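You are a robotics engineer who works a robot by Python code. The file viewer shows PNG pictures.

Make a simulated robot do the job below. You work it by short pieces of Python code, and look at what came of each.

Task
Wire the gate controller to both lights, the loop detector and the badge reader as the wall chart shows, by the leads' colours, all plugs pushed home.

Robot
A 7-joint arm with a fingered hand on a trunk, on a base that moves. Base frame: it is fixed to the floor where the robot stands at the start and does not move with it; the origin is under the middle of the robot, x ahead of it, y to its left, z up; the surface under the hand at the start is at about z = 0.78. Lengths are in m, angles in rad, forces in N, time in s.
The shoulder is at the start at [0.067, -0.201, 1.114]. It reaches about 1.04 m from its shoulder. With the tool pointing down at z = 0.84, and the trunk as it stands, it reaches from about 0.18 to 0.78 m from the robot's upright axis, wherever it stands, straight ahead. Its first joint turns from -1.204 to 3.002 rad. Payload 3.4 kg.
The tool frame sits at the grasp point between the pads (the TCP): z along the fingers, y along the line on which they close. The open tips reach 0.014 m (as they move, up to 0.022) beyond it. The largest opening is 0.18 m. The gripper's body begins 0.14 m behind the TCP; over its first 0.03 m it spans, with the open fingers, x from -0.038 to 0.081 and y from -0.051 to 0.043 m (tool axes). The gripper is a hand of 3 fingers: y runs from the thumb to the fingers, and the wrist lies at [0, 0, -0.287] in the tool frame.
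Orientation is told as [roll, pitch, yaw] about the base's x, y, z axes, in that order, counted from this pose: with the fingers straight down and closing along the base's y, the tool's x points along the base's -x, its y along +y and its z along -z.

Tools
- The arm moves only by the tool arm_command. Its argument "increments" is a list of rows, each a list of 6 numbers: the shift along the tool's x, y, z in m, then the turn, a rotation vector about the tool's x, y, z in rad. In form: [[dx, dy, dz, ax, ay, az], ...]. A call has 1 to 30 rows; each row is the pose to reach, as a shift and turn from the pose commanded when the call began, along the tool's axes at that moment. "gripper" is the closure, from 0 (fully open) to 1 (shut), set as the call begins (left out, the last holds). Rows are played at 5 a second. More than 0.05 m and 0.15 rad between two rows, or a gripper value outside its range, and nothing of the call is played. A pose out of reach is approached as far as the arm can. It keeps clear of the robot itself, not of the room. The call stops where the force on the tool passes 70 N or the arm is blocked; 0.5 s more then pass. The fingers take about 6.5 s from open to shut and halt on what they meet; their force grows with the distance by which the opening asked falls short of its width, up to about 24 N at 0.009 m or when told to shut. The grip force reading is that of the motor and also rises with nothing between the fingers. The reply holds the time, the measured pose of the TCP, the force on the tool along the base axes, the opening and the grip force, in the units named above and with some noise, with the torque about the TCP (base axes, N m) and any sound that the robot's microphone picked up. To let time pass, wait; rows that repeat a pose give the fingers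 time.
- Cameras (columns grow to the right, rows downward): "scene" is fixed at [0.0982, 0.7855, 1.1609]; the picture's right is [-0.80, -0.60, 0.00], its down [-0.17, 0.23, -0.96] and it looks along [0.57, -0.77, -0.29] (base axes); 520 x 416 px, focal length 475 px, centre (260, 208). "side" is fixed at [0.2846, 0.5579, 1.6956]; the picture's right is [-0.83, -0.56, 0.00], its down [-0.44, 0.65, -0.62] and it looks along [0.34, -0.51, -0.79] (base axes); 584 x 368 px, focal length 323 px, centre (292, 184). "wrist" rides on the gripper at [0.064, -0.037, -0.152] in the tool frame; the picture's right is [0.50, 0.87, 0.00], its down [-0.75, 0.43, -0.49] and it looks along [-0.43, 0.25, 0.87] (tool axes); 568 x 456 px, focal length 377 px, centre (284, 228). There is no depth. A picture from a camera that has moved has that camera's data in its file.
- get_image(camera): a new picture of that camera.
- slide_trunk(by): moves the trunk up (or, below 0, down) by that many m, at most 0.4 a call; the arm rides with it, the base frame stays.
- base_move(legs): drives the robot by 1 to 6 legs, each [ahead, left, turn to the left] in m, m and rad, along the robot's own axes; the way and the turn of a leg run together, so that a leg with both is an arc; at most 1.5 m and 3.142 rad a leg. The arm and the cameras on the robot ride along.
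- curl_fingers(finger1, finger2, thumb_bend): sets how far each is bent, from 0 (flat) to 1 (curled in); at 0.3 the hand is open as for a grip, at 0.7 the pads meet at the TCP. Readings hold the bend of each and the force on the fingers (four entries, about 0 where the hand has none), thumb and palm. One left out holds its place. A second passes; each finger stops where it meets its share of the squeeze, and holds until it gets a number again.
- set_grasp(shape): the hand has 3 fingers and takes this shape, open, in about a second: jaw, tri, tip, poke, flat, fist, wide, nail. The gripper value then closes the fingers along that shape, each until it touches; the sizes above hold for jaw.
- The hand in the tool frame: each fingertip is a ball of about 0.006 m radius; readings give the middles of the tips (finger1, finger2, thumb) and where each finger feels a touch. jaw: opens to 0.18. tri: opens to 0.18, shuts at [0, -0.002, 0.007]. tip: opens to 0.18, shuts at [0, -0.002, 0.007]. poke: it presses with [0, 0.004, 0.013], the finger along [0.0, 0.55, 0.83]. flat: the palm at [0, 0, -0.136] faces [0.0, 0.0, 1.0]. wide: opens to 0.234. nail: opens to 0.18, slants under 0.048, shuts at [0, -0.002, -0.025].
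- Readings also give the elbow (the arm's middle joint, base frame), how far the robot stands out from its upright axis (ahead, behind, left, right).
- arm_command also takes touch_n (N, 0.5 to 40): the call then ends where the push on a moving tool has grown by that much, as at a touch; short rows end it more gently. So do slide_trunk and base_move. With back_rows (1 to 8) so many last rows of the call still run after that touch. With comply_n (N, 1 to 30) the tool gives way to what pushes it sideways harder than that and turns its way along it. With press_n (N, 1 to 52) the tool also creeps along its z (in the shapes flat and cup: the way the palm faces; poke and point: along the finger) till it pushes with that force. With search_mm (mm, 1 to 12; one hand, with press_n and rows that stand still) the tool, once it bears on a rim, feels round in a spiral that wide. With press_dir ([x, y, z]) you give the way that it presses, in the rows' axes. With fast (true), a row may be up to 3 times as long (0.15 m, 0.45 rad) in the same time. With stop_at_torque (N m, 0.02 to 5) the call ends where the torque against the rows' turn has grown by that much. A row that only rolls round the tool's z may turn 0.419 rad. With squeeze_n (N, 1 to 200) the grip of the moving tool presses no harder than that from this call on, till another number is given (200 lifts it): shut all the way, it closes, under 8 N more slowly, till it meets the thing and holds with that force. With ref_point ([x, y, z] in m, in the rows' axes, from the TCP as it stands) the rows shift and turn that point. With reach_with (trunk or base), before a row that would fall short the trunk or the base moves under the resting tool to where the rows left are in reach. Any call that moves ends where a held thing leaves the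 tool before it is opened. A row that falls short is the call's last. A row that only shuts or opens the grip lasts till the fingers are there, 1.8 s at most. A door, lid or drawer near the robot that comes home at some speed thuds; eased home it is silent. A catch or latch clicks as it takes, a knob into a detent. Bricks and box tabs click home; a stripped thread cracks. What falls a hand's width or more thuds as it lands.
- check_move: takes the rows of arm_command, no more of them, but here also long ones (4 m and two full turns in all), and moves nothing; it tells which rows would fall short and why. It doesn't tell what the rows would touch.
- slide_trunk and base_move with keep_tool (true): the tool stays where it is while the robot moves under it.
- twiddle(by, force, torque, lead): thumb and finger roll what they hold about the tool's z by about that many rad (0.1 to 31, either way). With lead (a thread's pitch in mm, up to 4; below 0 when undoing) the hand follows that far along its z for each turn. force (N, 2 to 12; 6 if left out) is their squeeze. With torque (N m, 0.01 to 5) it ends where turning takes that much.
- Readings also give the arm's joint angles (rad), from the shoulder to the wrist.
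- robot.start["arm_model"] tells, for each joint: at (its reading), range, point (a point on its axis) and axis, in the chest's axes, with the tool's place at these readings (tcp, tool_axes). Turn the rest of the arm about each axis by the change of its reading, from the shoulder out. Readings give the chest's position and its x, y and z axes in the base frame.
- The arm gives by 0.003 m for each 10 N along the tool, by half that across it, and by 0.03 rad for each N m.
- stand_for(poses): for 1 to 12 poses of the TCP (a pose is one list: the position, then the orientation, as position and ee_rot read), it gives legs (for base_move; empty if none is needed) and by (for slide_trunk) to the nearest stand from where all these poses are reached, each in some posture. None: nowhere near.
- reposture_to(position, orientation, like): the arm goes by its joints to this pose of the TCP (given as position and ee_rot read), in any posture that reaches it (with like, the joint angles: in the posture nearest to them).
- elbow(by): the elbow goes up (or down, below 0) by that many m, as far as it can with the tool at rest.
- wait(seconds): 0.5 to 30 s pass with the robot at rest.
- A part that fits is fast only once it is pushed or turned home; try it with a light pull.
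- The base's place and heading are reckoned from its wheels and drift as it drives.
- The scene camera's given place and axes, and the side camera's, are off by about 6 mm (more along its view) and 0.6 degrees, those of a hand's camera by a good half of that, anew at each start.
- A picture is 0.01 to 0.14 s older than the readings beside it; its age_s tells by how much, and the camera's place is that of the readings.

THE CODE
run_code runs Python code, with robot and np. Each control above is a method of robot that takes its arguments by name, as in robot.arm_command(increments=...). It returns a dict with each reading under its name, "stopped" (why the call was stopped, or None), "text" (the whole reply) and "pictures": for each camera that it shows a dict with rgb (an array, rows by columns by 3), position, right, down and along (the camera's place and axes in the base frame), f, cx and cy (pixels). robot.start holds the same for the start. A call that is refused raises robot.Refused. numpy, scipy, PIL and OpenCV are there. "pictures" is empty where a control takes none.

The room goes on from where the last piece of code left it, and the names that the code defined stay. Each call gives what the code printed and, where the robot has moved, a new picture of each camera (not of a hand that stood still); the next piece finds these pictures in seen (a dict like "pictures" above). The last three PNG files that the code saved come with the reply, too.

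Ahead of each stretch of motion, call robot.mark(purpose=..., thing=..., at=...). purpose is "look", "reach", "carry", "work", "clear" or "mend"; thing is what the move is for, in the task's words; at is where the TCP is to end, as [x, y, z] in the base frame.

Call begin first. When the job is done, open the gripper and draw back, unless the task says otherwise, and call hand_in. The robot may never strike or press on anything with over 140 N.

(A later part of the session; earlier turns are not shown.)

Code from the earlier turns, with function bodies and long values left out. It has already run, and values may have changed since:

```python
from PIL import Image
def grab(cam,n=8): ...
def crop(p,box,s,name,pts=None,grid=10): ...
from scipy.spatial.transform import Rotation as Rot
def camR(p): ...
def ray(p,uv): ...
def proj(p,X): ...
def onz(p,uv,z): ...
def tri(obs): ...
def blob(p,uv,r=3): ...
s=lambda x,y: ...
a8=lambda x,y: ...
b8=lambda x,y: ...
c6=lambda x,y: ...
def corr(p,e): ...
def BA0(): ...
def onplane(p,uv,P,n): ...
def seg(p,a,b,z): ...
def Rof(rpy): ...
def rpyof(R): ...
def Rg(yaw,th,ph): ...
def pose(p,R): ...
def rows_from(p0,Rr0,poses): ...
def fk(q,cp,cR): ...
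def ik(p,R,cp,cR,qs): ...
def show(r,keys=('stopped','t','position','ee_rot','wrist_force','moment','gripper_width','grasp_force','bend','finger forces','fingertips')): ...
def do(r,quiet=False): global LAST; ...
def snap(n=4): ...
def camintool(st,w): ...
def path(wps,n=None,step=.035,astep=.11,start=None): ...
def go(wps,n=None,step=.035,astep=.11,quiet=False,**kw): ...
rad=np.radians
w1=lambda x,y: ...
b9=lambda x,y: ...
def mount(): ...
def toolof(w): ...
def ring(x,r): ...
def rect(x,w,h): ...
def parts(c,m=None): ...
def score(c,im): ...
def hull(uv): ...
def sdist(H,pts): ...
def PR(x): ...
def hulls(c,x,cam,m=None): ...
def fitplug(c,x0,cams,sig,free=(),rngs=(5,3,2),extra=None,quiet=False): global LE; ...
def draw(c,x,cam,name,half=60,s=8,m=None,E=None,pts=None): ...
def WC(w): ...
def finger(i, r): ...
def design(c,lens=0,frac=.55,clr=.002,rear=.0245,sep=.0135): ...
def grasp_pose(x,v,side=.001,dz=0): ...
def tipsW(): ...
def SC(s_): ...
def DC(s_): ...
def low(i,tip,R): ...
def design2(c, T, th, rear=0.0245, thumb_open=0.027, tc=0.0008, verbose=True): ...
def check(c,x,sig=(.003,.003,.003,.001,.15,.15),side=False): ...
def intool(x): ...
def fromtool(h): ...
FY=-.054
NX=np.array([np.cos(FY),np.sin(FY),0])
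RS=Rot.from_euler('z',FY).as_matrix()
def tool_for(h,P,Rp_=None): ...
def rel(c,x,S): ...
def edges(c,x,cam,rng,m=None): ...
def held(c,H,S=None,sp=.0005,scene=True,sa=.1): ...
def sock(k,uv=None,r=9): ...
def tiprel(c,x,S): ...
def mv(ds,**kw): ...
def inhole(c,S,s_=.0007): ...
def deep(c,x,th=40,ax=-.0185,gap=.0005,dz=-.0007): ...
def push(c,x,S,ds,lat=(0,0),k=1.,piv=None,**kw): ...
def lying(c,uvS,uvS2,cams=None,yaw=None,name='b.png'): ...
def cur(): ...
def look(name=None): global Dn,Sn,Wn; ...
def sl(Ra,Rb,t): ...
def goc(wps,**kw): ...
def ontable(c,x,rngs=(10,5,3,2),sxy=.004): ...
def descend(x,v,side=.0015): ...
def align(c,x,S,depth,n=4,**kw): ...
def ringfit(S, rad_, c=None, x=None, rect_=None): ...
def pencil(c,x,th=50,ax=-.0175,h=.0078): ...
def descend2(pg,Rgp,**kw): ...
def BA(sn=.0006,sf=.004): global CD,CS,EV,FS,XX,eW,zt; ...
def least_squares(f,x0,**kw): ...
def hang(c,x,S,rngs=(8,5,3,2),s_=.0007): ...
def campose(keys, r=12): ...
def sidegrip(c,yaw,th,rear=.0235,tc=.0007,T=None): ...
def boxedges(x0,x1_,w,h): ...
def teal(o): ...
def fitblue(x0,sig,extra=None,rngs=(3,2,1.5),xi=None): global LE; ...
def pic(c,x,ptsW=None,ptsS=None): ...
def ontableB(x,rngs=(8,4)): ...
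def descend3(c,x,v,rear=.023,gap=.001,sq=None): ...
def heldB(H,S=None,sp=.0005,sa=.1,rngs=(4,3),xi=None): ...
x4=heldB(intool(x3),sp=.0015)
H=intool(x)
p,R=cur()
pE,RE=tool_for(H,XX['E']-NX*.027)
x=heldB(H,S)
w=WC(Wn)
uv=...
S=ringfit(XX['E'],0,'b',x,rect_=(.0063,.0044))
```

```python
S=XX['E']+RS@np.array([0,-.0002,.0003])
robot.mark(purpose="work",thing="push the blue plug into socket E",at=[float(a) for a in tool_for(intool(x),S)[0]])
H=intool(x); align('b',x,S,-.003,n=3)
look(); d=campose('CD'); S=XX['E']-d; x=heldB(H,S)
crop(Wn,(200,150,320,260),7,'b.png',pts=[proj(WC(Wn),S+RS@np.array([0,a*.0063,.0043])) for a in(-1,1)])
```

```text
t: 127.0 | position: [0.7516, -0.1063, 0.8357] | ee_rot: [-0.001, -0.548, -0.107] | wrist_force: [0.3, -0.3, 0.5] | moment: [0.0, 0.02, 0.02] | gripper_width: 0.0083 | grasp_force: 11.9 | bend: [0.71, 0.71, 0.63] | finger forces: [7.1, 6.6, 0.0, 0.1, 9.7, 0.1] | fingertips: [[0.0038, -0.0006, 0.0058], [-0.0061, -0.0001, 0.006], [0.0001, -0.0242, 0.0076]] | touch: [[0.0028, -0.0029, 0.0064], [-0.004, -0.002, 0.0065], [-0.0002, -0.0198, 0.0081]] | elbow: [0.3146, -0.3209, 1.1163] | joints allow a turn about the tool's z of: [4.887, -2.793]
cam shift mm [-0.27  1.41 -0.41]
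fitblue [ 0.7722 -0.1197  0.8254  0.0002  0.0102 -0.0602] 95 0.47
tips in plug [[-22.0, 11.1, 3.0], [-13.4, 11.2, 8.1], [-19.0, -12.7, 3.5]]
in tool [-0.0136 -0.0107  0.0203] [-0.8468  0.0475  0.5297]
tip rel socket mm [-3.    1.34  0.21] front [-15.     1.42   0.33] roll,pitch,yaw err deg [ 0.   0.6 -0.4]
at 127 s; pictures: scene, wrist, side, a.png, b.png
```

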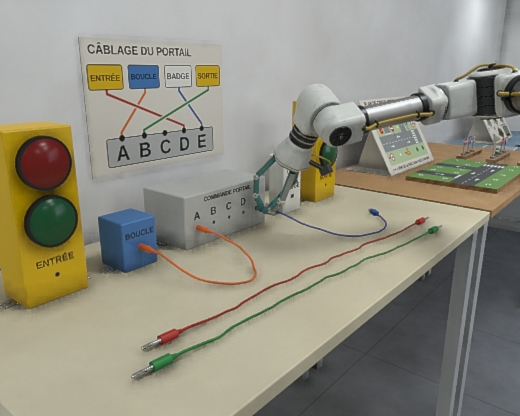

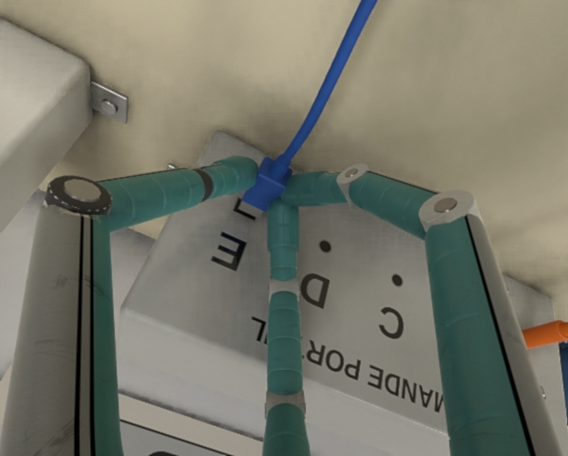

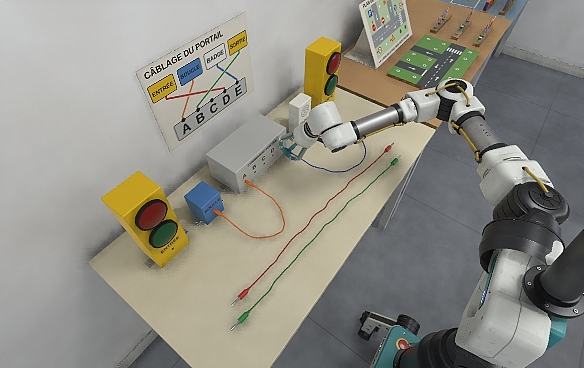

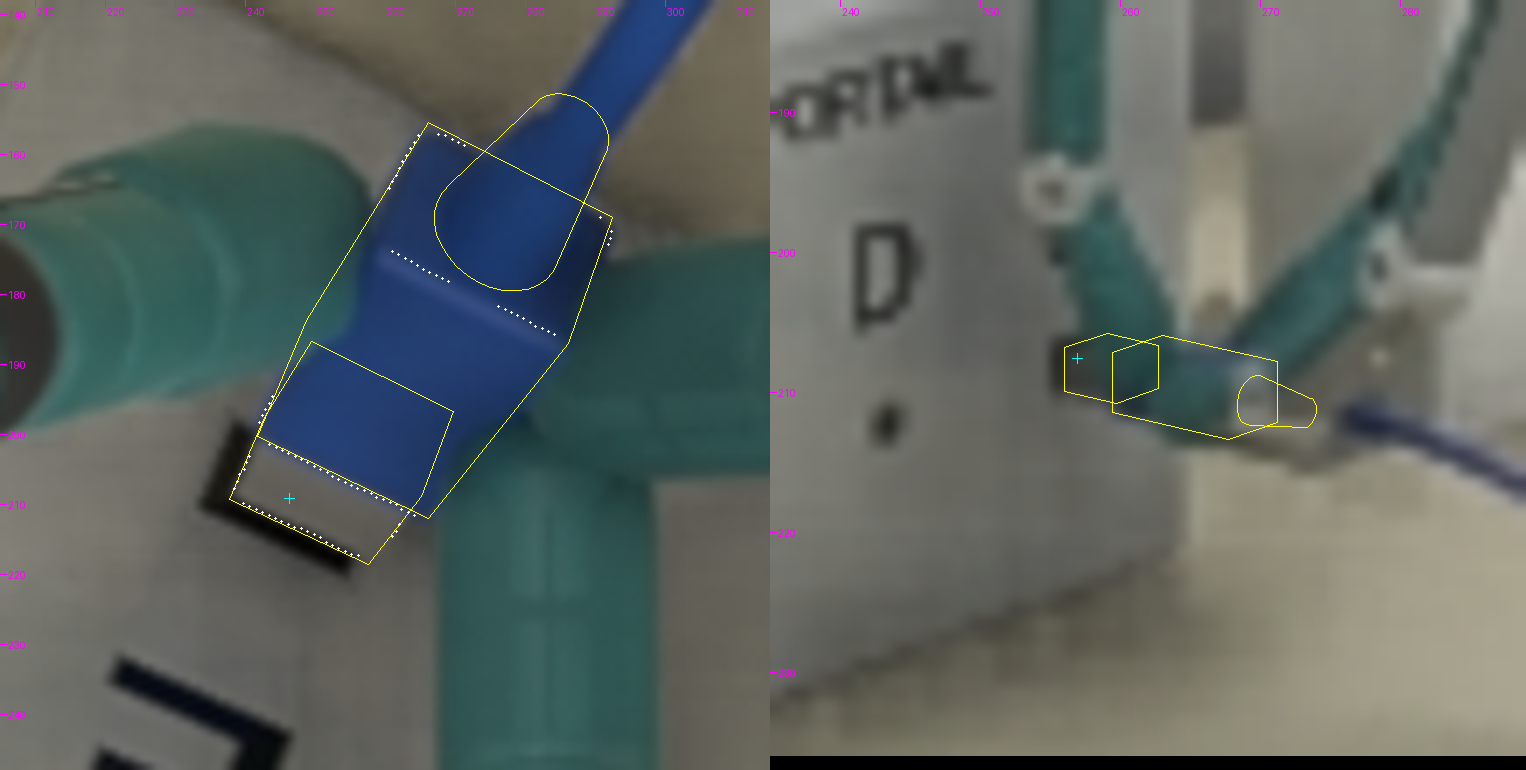

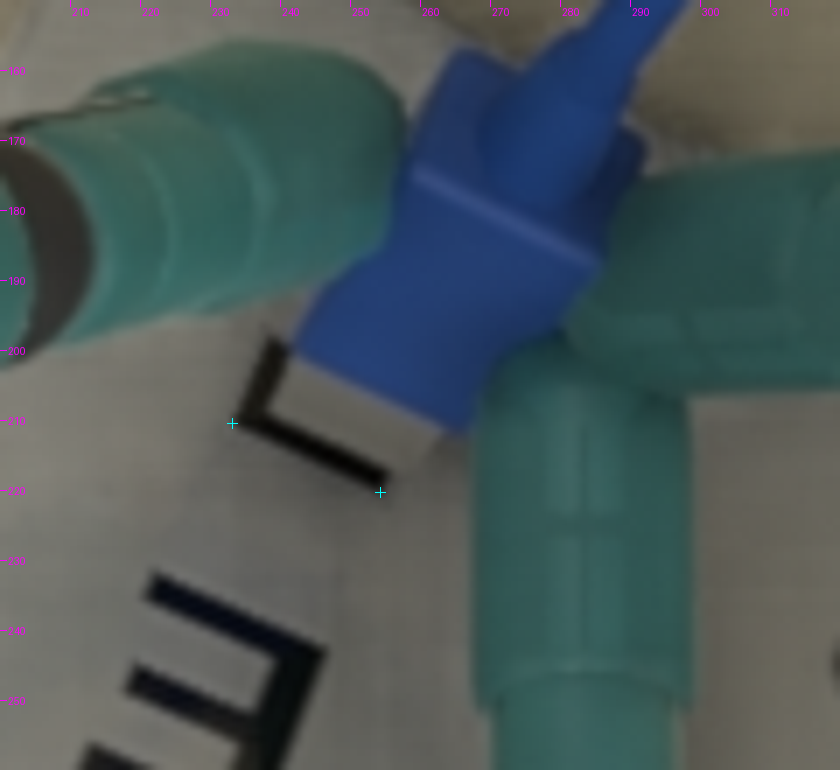

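```python
H=intool(x); push('b',x,S,[.8,1.6,2.4,3.2,4,5,6,7,8],lat=(-1.15,-.2),k=.7,touch_n=3)
look(); d=campose('CD'); S=XX['E']-d; x=heldB(H,S)
crop(Wn,(200,150,320,260),7,'b.png')
```

```text
t: 129.4 | position: [0.7576, -0.1093, 0.835] | ee_rot: [0.002, -0.555, -0.101] | wrist_force: [1.3, 0.9, 0.0] | moment: [0.01, -0.01, 0.04] | gripper_width: 0.0083 | grasp_force: 12.4 | bend: [0.71, 0.71, 0.63] | finger forces: [7.4, 7.2, 0.1, 0.0, 9.9, 0.1] | fingertips: [[0.0038, -0.0006, 0.0058], [-0.0055, -0.0002, 0.0049], [0.0001, -0.0242, 0.0076]] | touch: [[0.0035, -0.0035, 0.0055], [-0.0039, -0.0032, 0.0081], [0.0004, -0.0195, 0.008]] | elbow: [0.3154, -0.3194, 1.1148] | joints allow a turn about the tool's z of: [4.887, -2.793] | stopped in row 9: the force on the tool changed by as much as was asked; the commanded pose now lies on the row's line, as far along as the tool got
moved mm [ 6.12 -1.83 -0.48] first row [-0.12 -1.3  -0.44]
cam shift mm [-0.08  0.83 -0.05]
fitblue [ 0.7783 -0.1215  0.8252 -0.0036 -0.0085 -0.0239] 79 0.52
tips in plug [[-21.5, 11.5, 3.2], [-14.0, 11.3, 8.8], [-19.2, -12.3, 3.5]]
in tool [-0.0136 -0.0105  0.0201] [-0.8516  0.0764  0.5186]
tip rel socket mm [ 3.38 -0.27  0.56] front [-8.61 -0.63  0.46] roll,pitch,yaw err deg [-0.2 -0.5  1.7]
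at 129 s; pictures: scene, wrist, side, a.png, b.png
```

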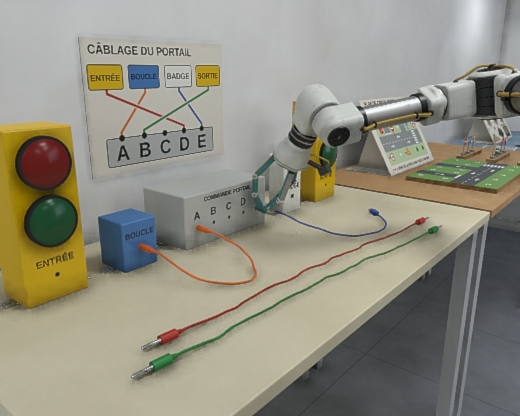

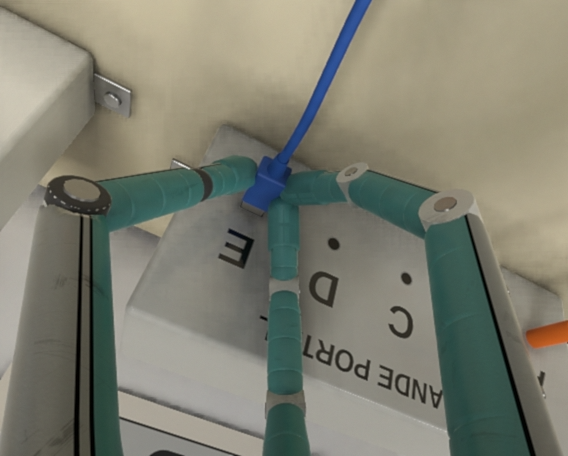

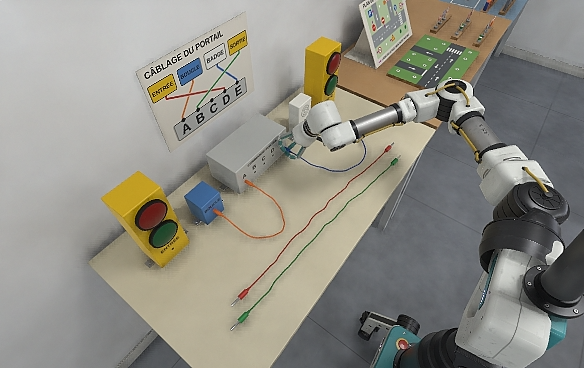

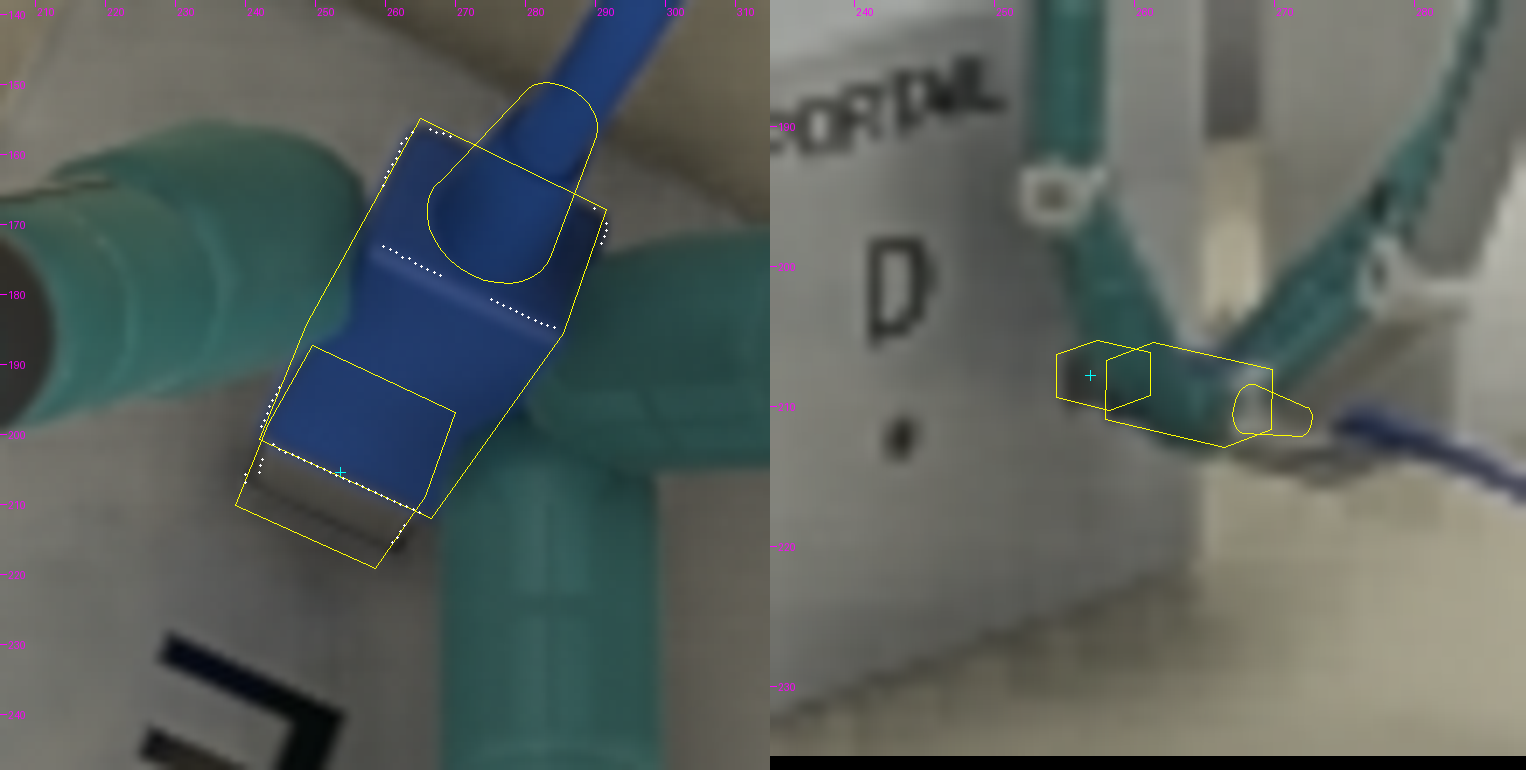

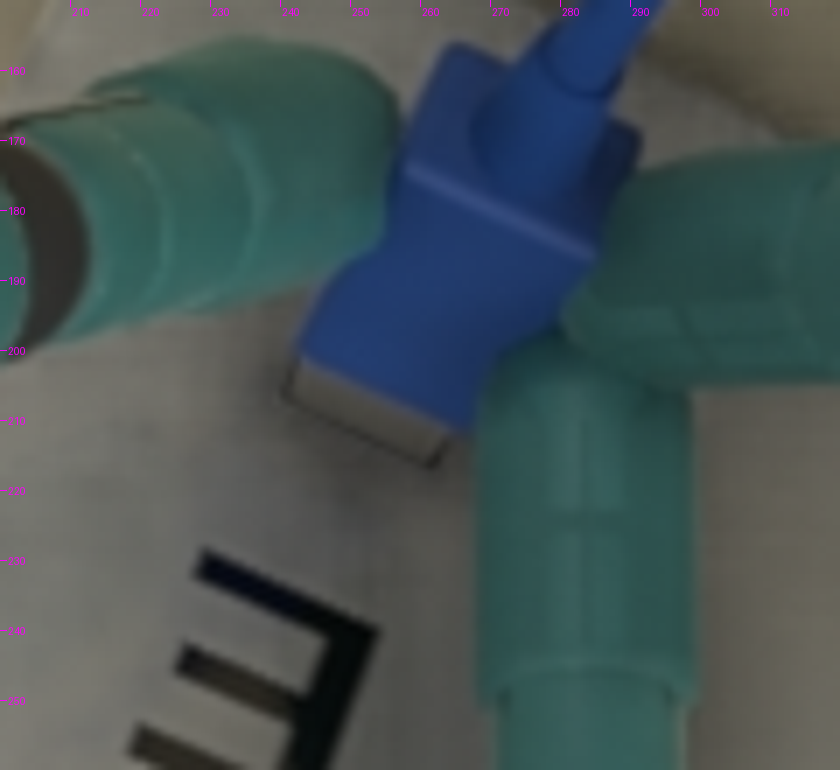

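```python
def pushlean(x,ds,lean,lat=(0,0),**kw):
    p,R=cur(); G=tipsW().mean(0); rows=[]
    for i,d_ in enumerate(ds):
        Q=Rot.from_rotvec(-RS[:,1]*rad(lean)*min(1,(i+1)/(len(ds)*.7))).as_matrix()
        rows.append((G+Q@(p-G)+RS@np.array([d_,lat[0],lat[1]])/1000,Q@R))
    r=do(robot.arm_command(increments=rows_from(p,R,rows),**kw)); print('moved mm',((cur()[0]-p)@RS*1000).round(2)); return r
H=intool(x); pushlean(x,[.7,1.5,2.3,3.1,4,5,6,7],3,lat=(.7,-.2),touch_n=6)
look(); d=campose('CD'); S=XX['E']-d; x=heldB(H,S)
crop(Wn,(200,150,340,320),5,'b.png')
```

```text
t: 131.2 | position: [0.7613, -0.108, 0.8337] | ee_rot: [0.001, -0.604, -0.106] | wrist_force: [-5.4, 0.3, -0.1] | moment: [-0.03, 0.01, -0.04] | gripper_width: 0.0083 | grasp_force: 12.5 | bend: [0.71, 0.71, 0.63] | finger forces: [7.7, 7.3, 0.1, 0.1, 10.2, 0.0] | fingertips: [[0.005, 0.0001, 0.0065], [-0.0055, -0.0002, 0.0049], [0.0001, -0.0242, 0.0076]] | touch: [[0.0031, -0.0038, 0.0059], [-0.0026, -0.0025, 0.0071], [0.0002, -0.0191, 0.0083]] | elbow: [0.3179, -0.3212, 1.1082] | joints allow a turn about the tool's z of: [4.887, -2.967]
moved mm [ 3.15  0.82 -1.24]
cam shift mm [0.2  0.76 0.06]
fitblue [ 0.7816 -0.1214  0.8244 -0.0303 -0.0417 -0.0476] 71 0.38
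tips in plug [[-22.1, 12.2, 2.6], [-14.1, 11.3, 9.6], [-18.8, -12.3, 3.6]]
in tool [-0.0131 -0.0109  0.0206] [-0.8445  0.058   0.5325]
tip rel socket mm [ 6.96 -0.37  0.23] front [-5.03 -0.45 -0.27] roll,pitch,yaw err deg [-1.7 -2.4  0.4]
at 131 s; pictures: scene, wrist, side, a.png, b.png
```

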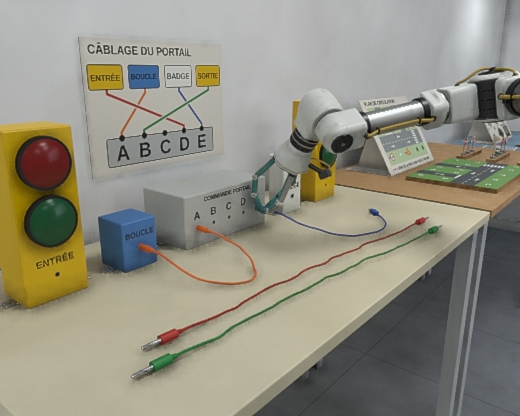

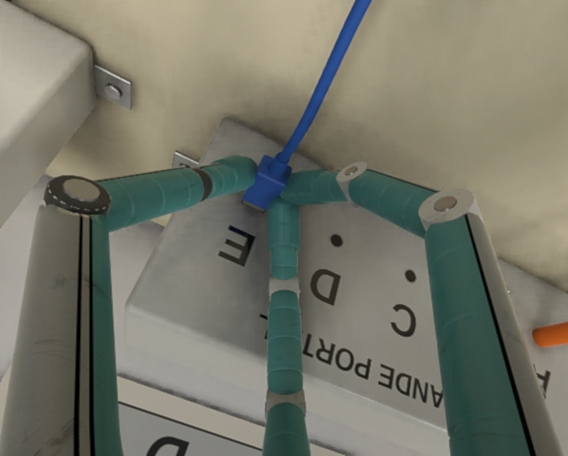

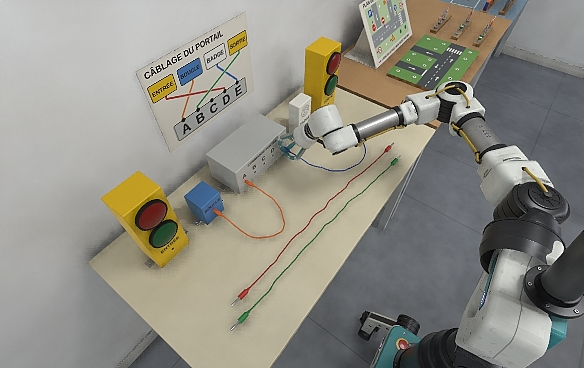

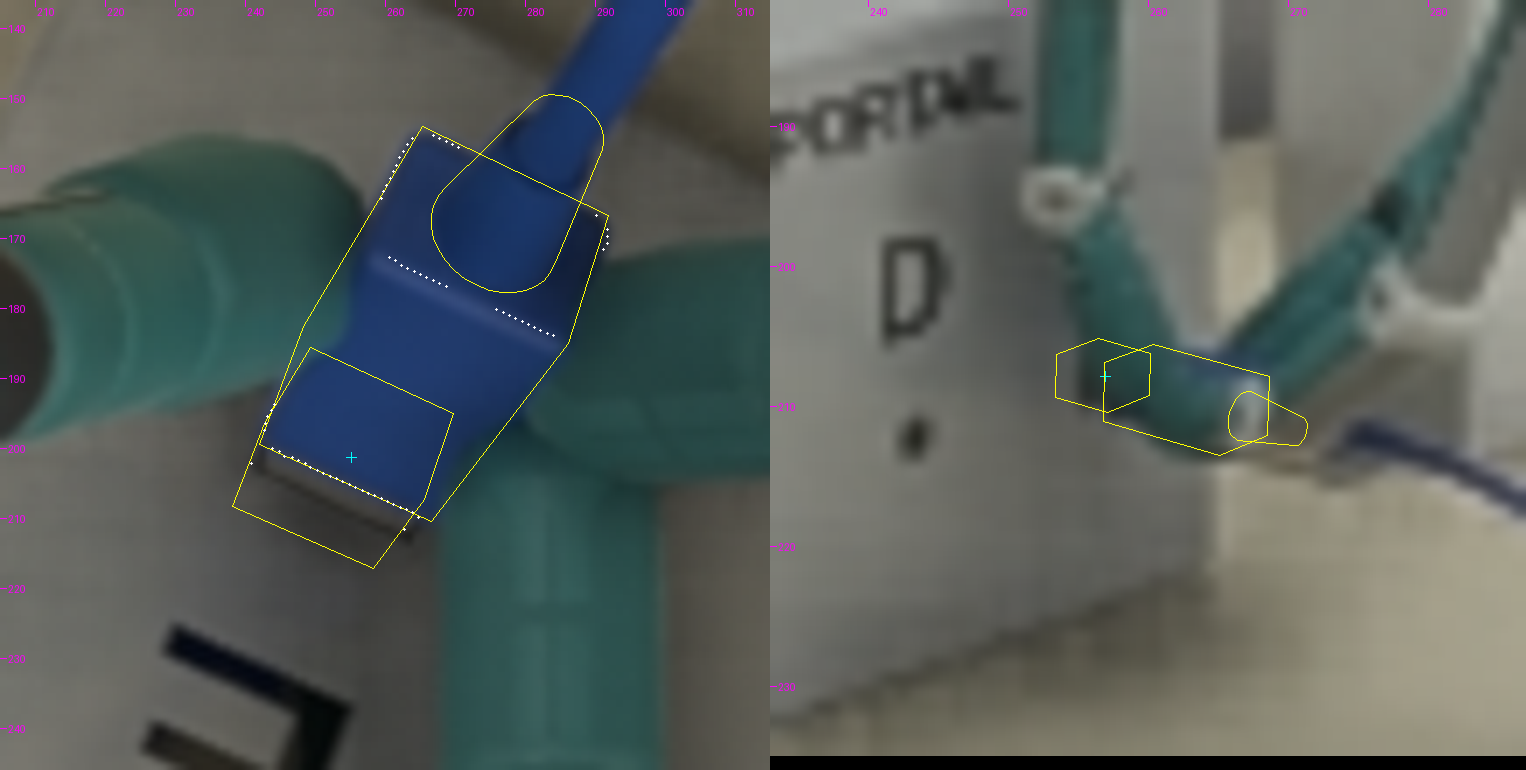

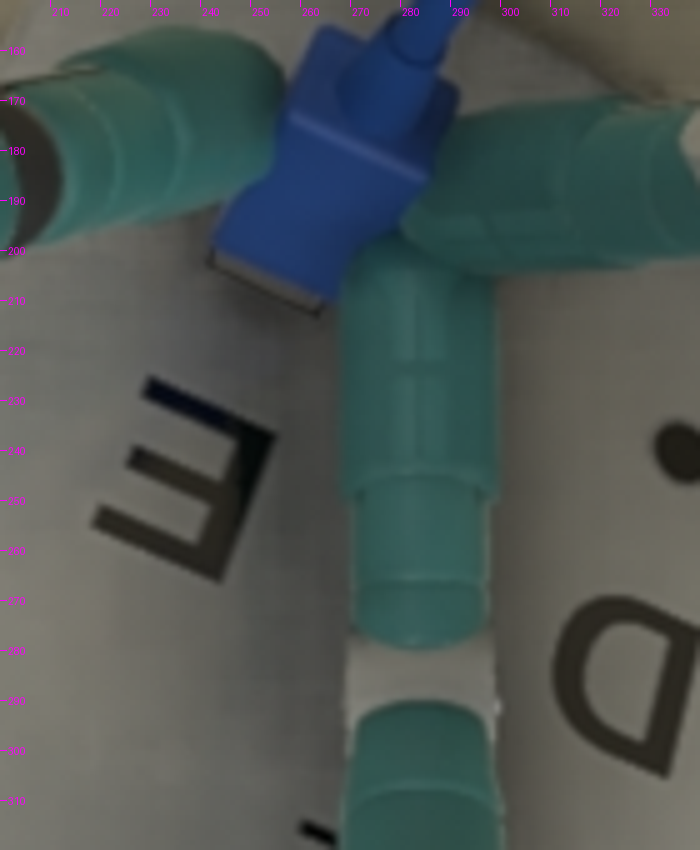

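```python
H=intool(x); mv([[d_,.2,.5] for d_ in (1,2,3,4,5,6)],touch_n=6)
look(); d=campose('CD'); S=XX['E']-d; x=heldB(H,S)
crop(Wn,(200,150,340,320),5,'b.png')
```

```text
t: 132.8 | position: [0.7659, -0.1095, 0.8354] | ee_rot: [0.002, -0.598, -0.108] | wrist_force: [-10.4, 1.0, -0.1] | moment: [0.02, 0.08, -0.13] | gripper_width: 0.0084 | grasp_force: 9.4 | bend: [0.71, 0.71, 0.63] | finger forces: [8.3, 0.0, 0.1, 0.1, 10.2, 0.0] | fingertips: [[0.0068, -0.0005, 0.0064], [-0.003, -0.0006, 0.0043], [0.0001, -0.0242, 0.0076]] | touch: [[0.0039, -0.0033, 0.0063], -, [-0.0003, -0.02, 0.0081]] | elbow: [0.3183, -0.3189, 1.1071] | joints allow a turn about the tool's z of: [4.887, -2.967]
moved mm [ 5.12 -0.77  1.13] rot deg [ 0.07  0.3  -0.12]
cam shift mm [ 1.78  1.93 -1.02]
fitblue [ 0.7854 -0.1225  0.8237 -0.0538 -0.0276 -0.0277] 72 0.64
tips in plug [[-22.1, 12.2, 3.4], [-15.1, 11.1, 10.5], [-17.8, -12.0, 4.8]]
in tool [-0.0111 -0.011   0.0212] [-0.8384  0.0799  0.5391]
tip rel socket mm [12.33  0.18 -1.63] front [ 0.34 -0.14 -1.97] roll,pitch,yaw err deg [-3.1 -1.6  1.5]
at 133 s; pictures: scene, wrist, side, a.png, b.png
```

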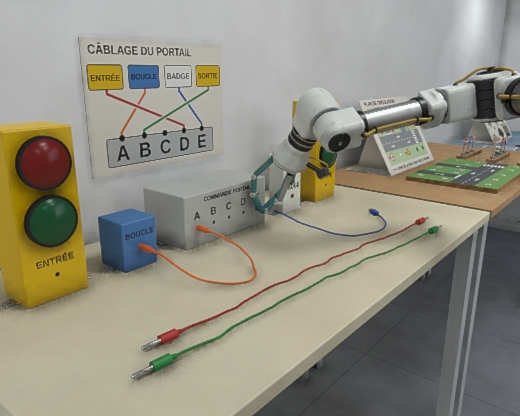

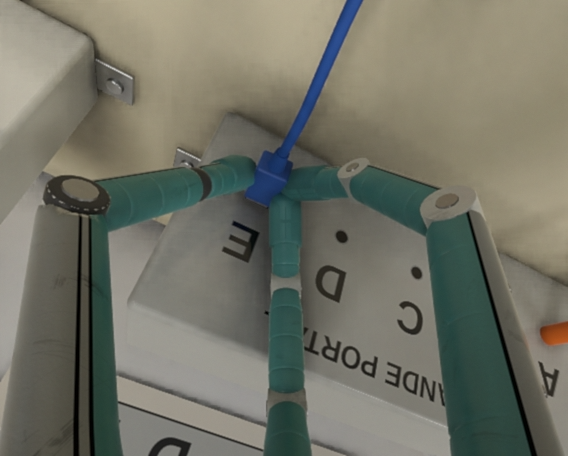

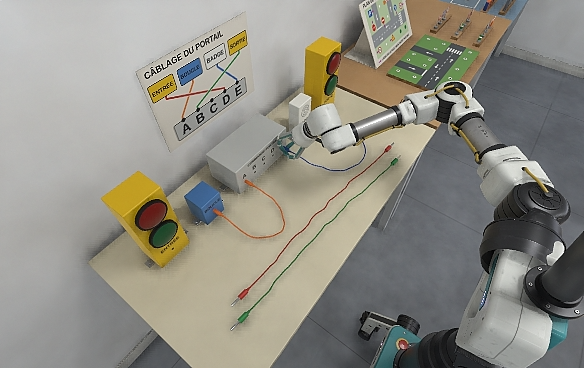

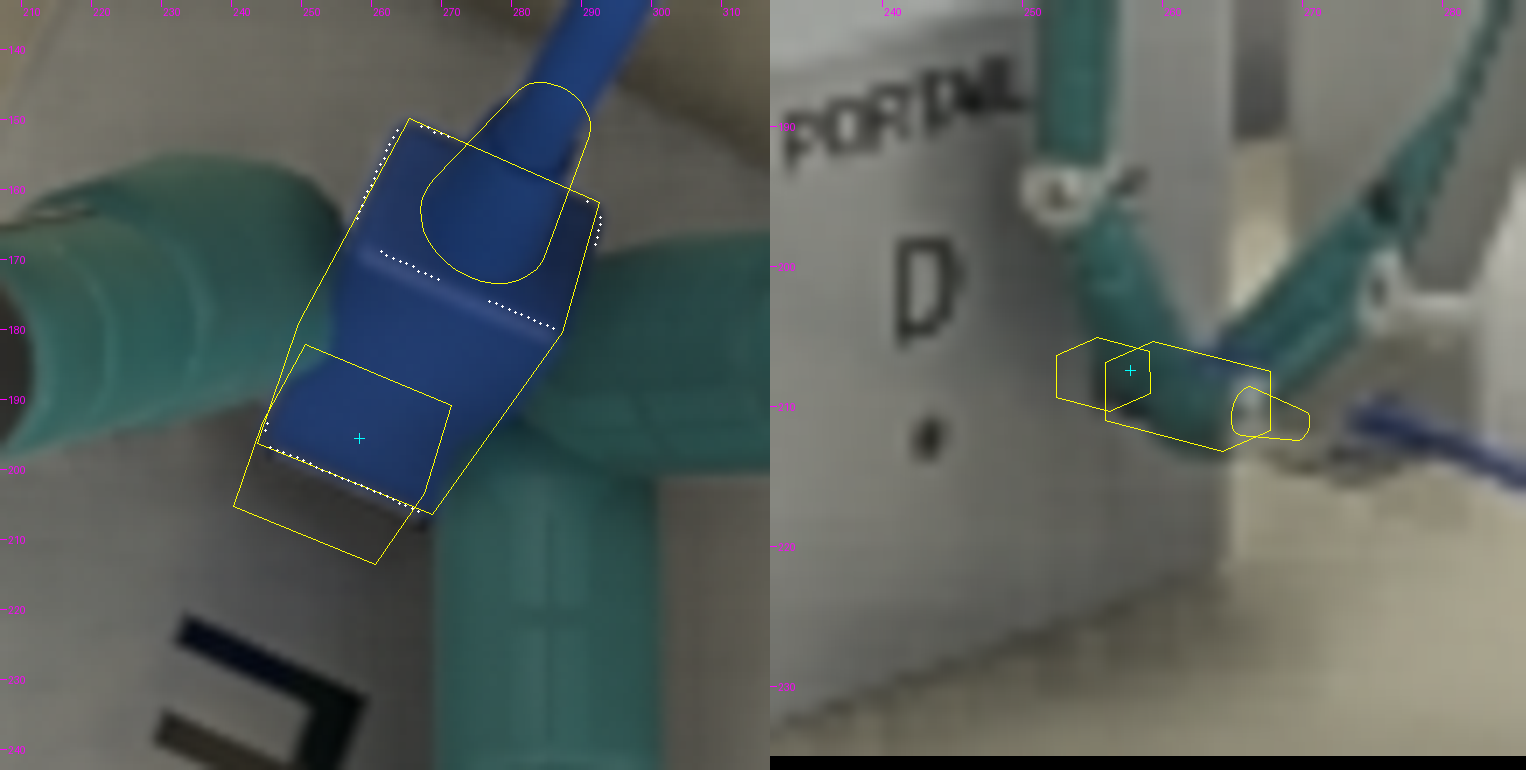

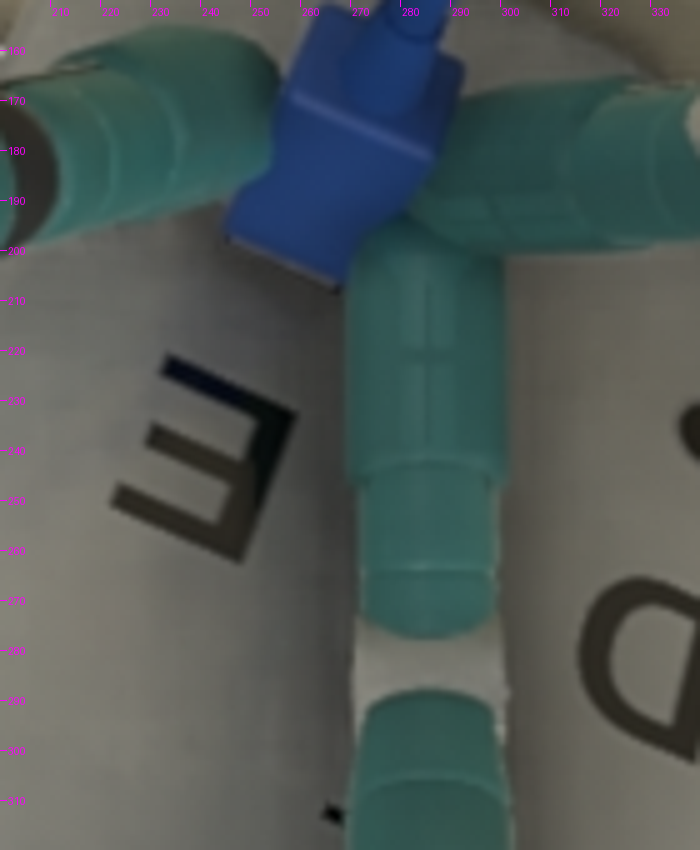

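```python
H=intool(x); mv([[d_,.2,-.7] for d_ in (.8,1.6,2.3,3)],touch_n=6)
look(); d=campose('CD'); S=XX['E']-d; x=heldB(H,S)
crop(Wn,(200,150,340,320),5,'b.png')
```

```text
t: 133.8 | position: [0.7677, -0.1083, 0.8347] | ee_rot: [0.0, -0.6, -0.108] | wrist_force: [-11.9, 0.7, 1.4] | moment: [-0.01, 0.06, -0.13] | gripper_width: 0.0084 | grasp_force: 10.2 | bend: [0.7, 0.72, 0.63] | finger forces: [8.5, 0.0, 0.1, 0.0, 10.4, 0.0] | fingertips: [[0.0064, -0.0014, 0.0062], [-0.0012, 0.0002, 0.0046], [-0.0003, -0.025, 0.0077]] | touch: [[0.0056, -0.0041, 0.0055], -, [-0.0012, -0.0198, 0.0078]] | elbow: [0.3172, -0.3177, 1.1081] | joints allow a turn about the tool's z of: [4.887, -2.967]
moved mm [ 2.1   0.79 -0.1 ] rot deg [-0.1  -0.08 -0.03]
cam shift mm [ 7.93  3.8  -4.9 ]
fitblue [ 0.786  -0.1222  0.8239 -0.0648 -0.0669 -0.0364] 74 0.61
tips in plug [[-20.5, 11.4, 4.5], [-14.6, 12.2, 9.8], [-15.6, -12.7, 5.1]]
in tool [-0.01   -0.0115  0.0203] [-0.8589  0.0716  0.5072]
tip rel socket mm [19.07  2.3  -4.93] front [ 7.1   2.09 -5.74] roll,pitch,yaw err deg [-3.7 -3.8  1. ]
at 134 s; pictures: scene, wrist, side, a.png, b.png
```

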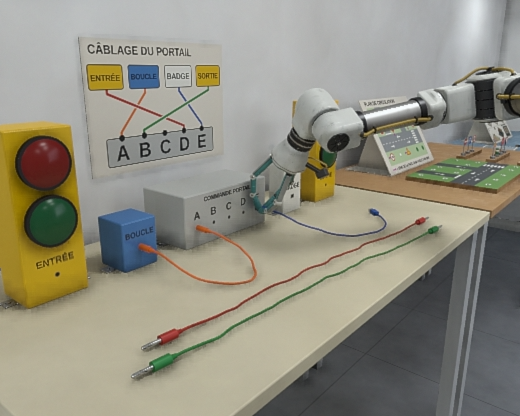

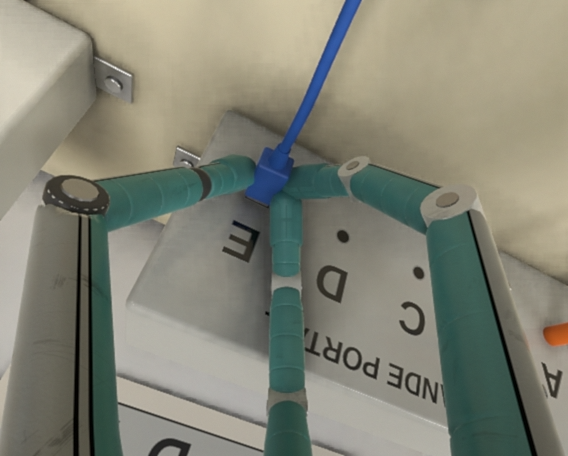

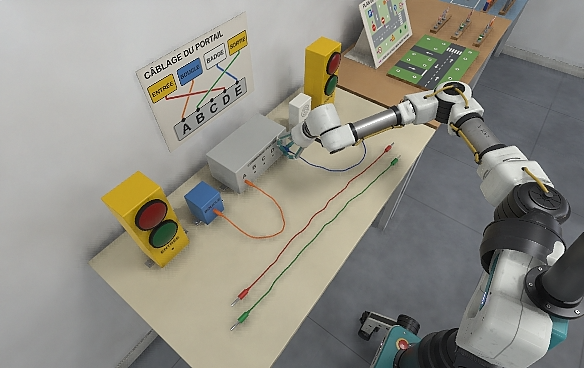

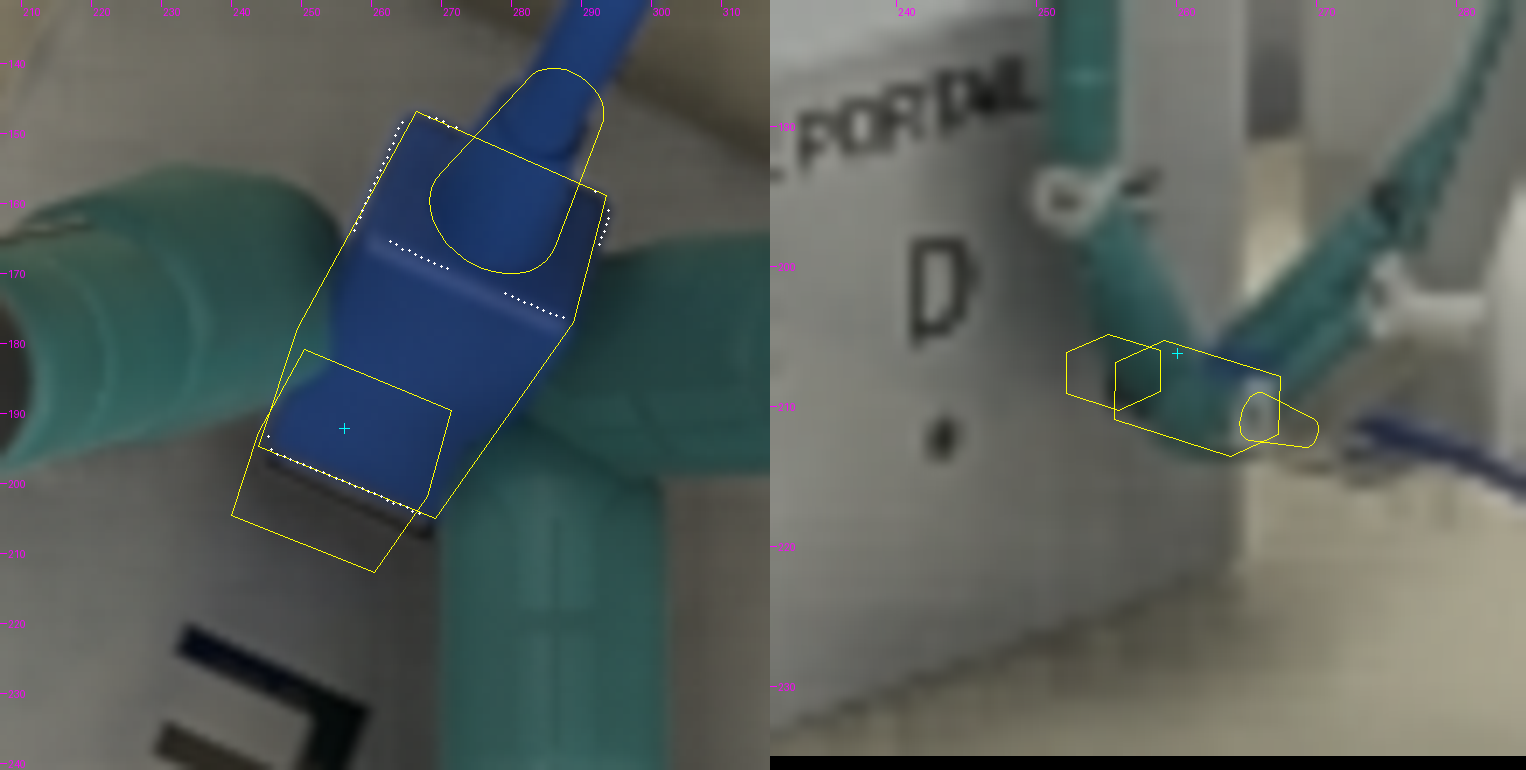

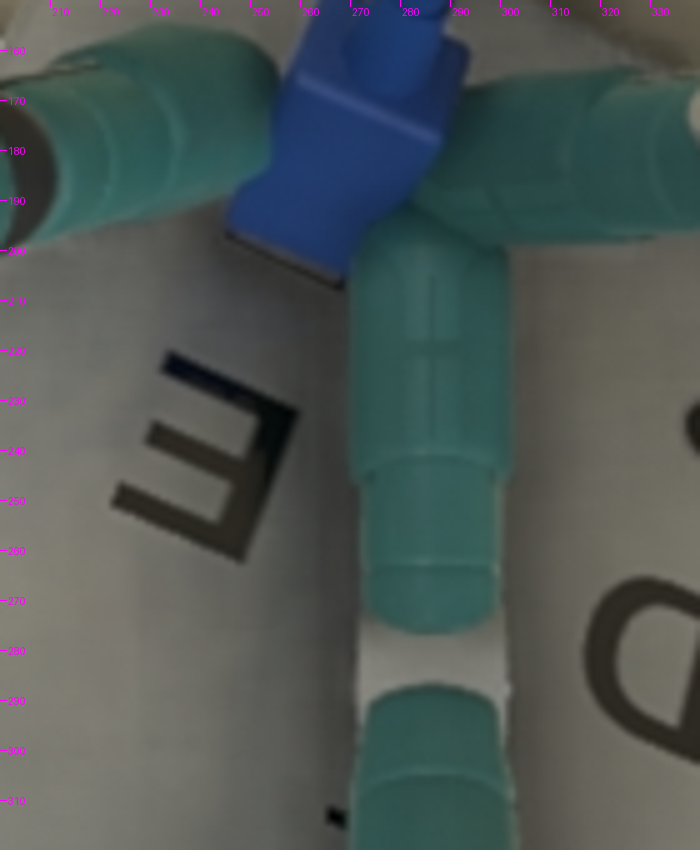

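```python
mv([[-2.5,0,.3],[-5,0,.5],[-6,0,.6]])
do(robot.curl_fingers(finger1=.705,finger2=.705,thumb_bend=.61))
look(); d=campose('CD',r=9); S=XX['E']-d
x0=np.r_[S-NX*.0025,0,0,FY]
def hangB(x0,S,s_=.0004):
    sg_=np.array([.002,.003,.003,.04,.06,.06]); ex_=inhole('b',S,s_)
    xi,_=fitplug('b',x0,[WC(Wn)],sg_,extra=ex_,rngs=(5,3),quiet=True); x=fitblue(x0,sg_,extra=ex_,xi=xi); pic('b',x,[S],tipsW()); rel('b',x,S); return x
x=hangB(x0,S)
crop(Wn,(200,130,340,300),5,'b.png')
```

```text
t: 134.6 | position: [0.7659, -0.1084, 0.835] | ee_rot: [0.002, -0.605, -0.106] | wrist_force: [-2.2, -0.5, 0.4] | moment: [-0.03, 0.03, -0.03] | gripper_width: 0.0084 | grasp_force: 9.1 | bend: [0.7, 0.72, 0.63] | finger forces: [7.5, 0.0, 0.0, 0.1, 9.9, 0.1] | fingertips: [[0.0064, -0.0014, 0.0062], [-0.0021, 0.0002, 0.0035], [0.0004, -0.0234, 0.0082]] | touch: [[0.0041, -0.0032, 0.0061], -, [-0.0003, -0.0194, 0.0077]] | elbow: [0.3184, -0.3208, 1.1095] | joints allow a turn about the tool's z of: [4.887, -2.967]
moved mm [-1.94 -0.05  0.19] rot deg [ 0.08 -0.28  0.18]
t: 135.7 | position: [0.7661, -0.1081, 0.8355] | ee_rot: [0.002, -0.605, -0.107] | wrist_force: [0.7, 0.3, -0.4] | mean force: [-0.73, -0.21, 0.07] | moment: [-0.02, -0.01, 0.0] | gripper_width: 0.0168 | grasp_force: 0.0 | bend: [0.7, 0.7, 0.61] | finger forces: [0.0, 0.0, 0.0, 0.0, 0.1, 0.0] | fingertips: [[0.0059, 0.0036, 0.0071], [-0.0053, 0.0029, 0.0067], [-0.0007, -0.0274, 0.0082]] | elbow: [0.3184, -0.3208, 1.1095]
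cam shift mm [ 0.29  0.89 -0.39]
fitblue [ 0.7822 -0.1219  0.8254 -0.0634 -0.0418 -0.0164] 119 0.54
tips in plug [[-17.0, 16.5, 2.7], [-7.8, 14.6, 8.9], [-13.6, -15.0, 3.4]]
tip rel socket mm [ 7.63 -0.32  0.83] front [-4.35 -0.77  0.32] roll,pitch,yaw err deg [-3.6 -2.4  2.2]
at 136 s; pictures: scene, wrist, side, a.png, b.png
```

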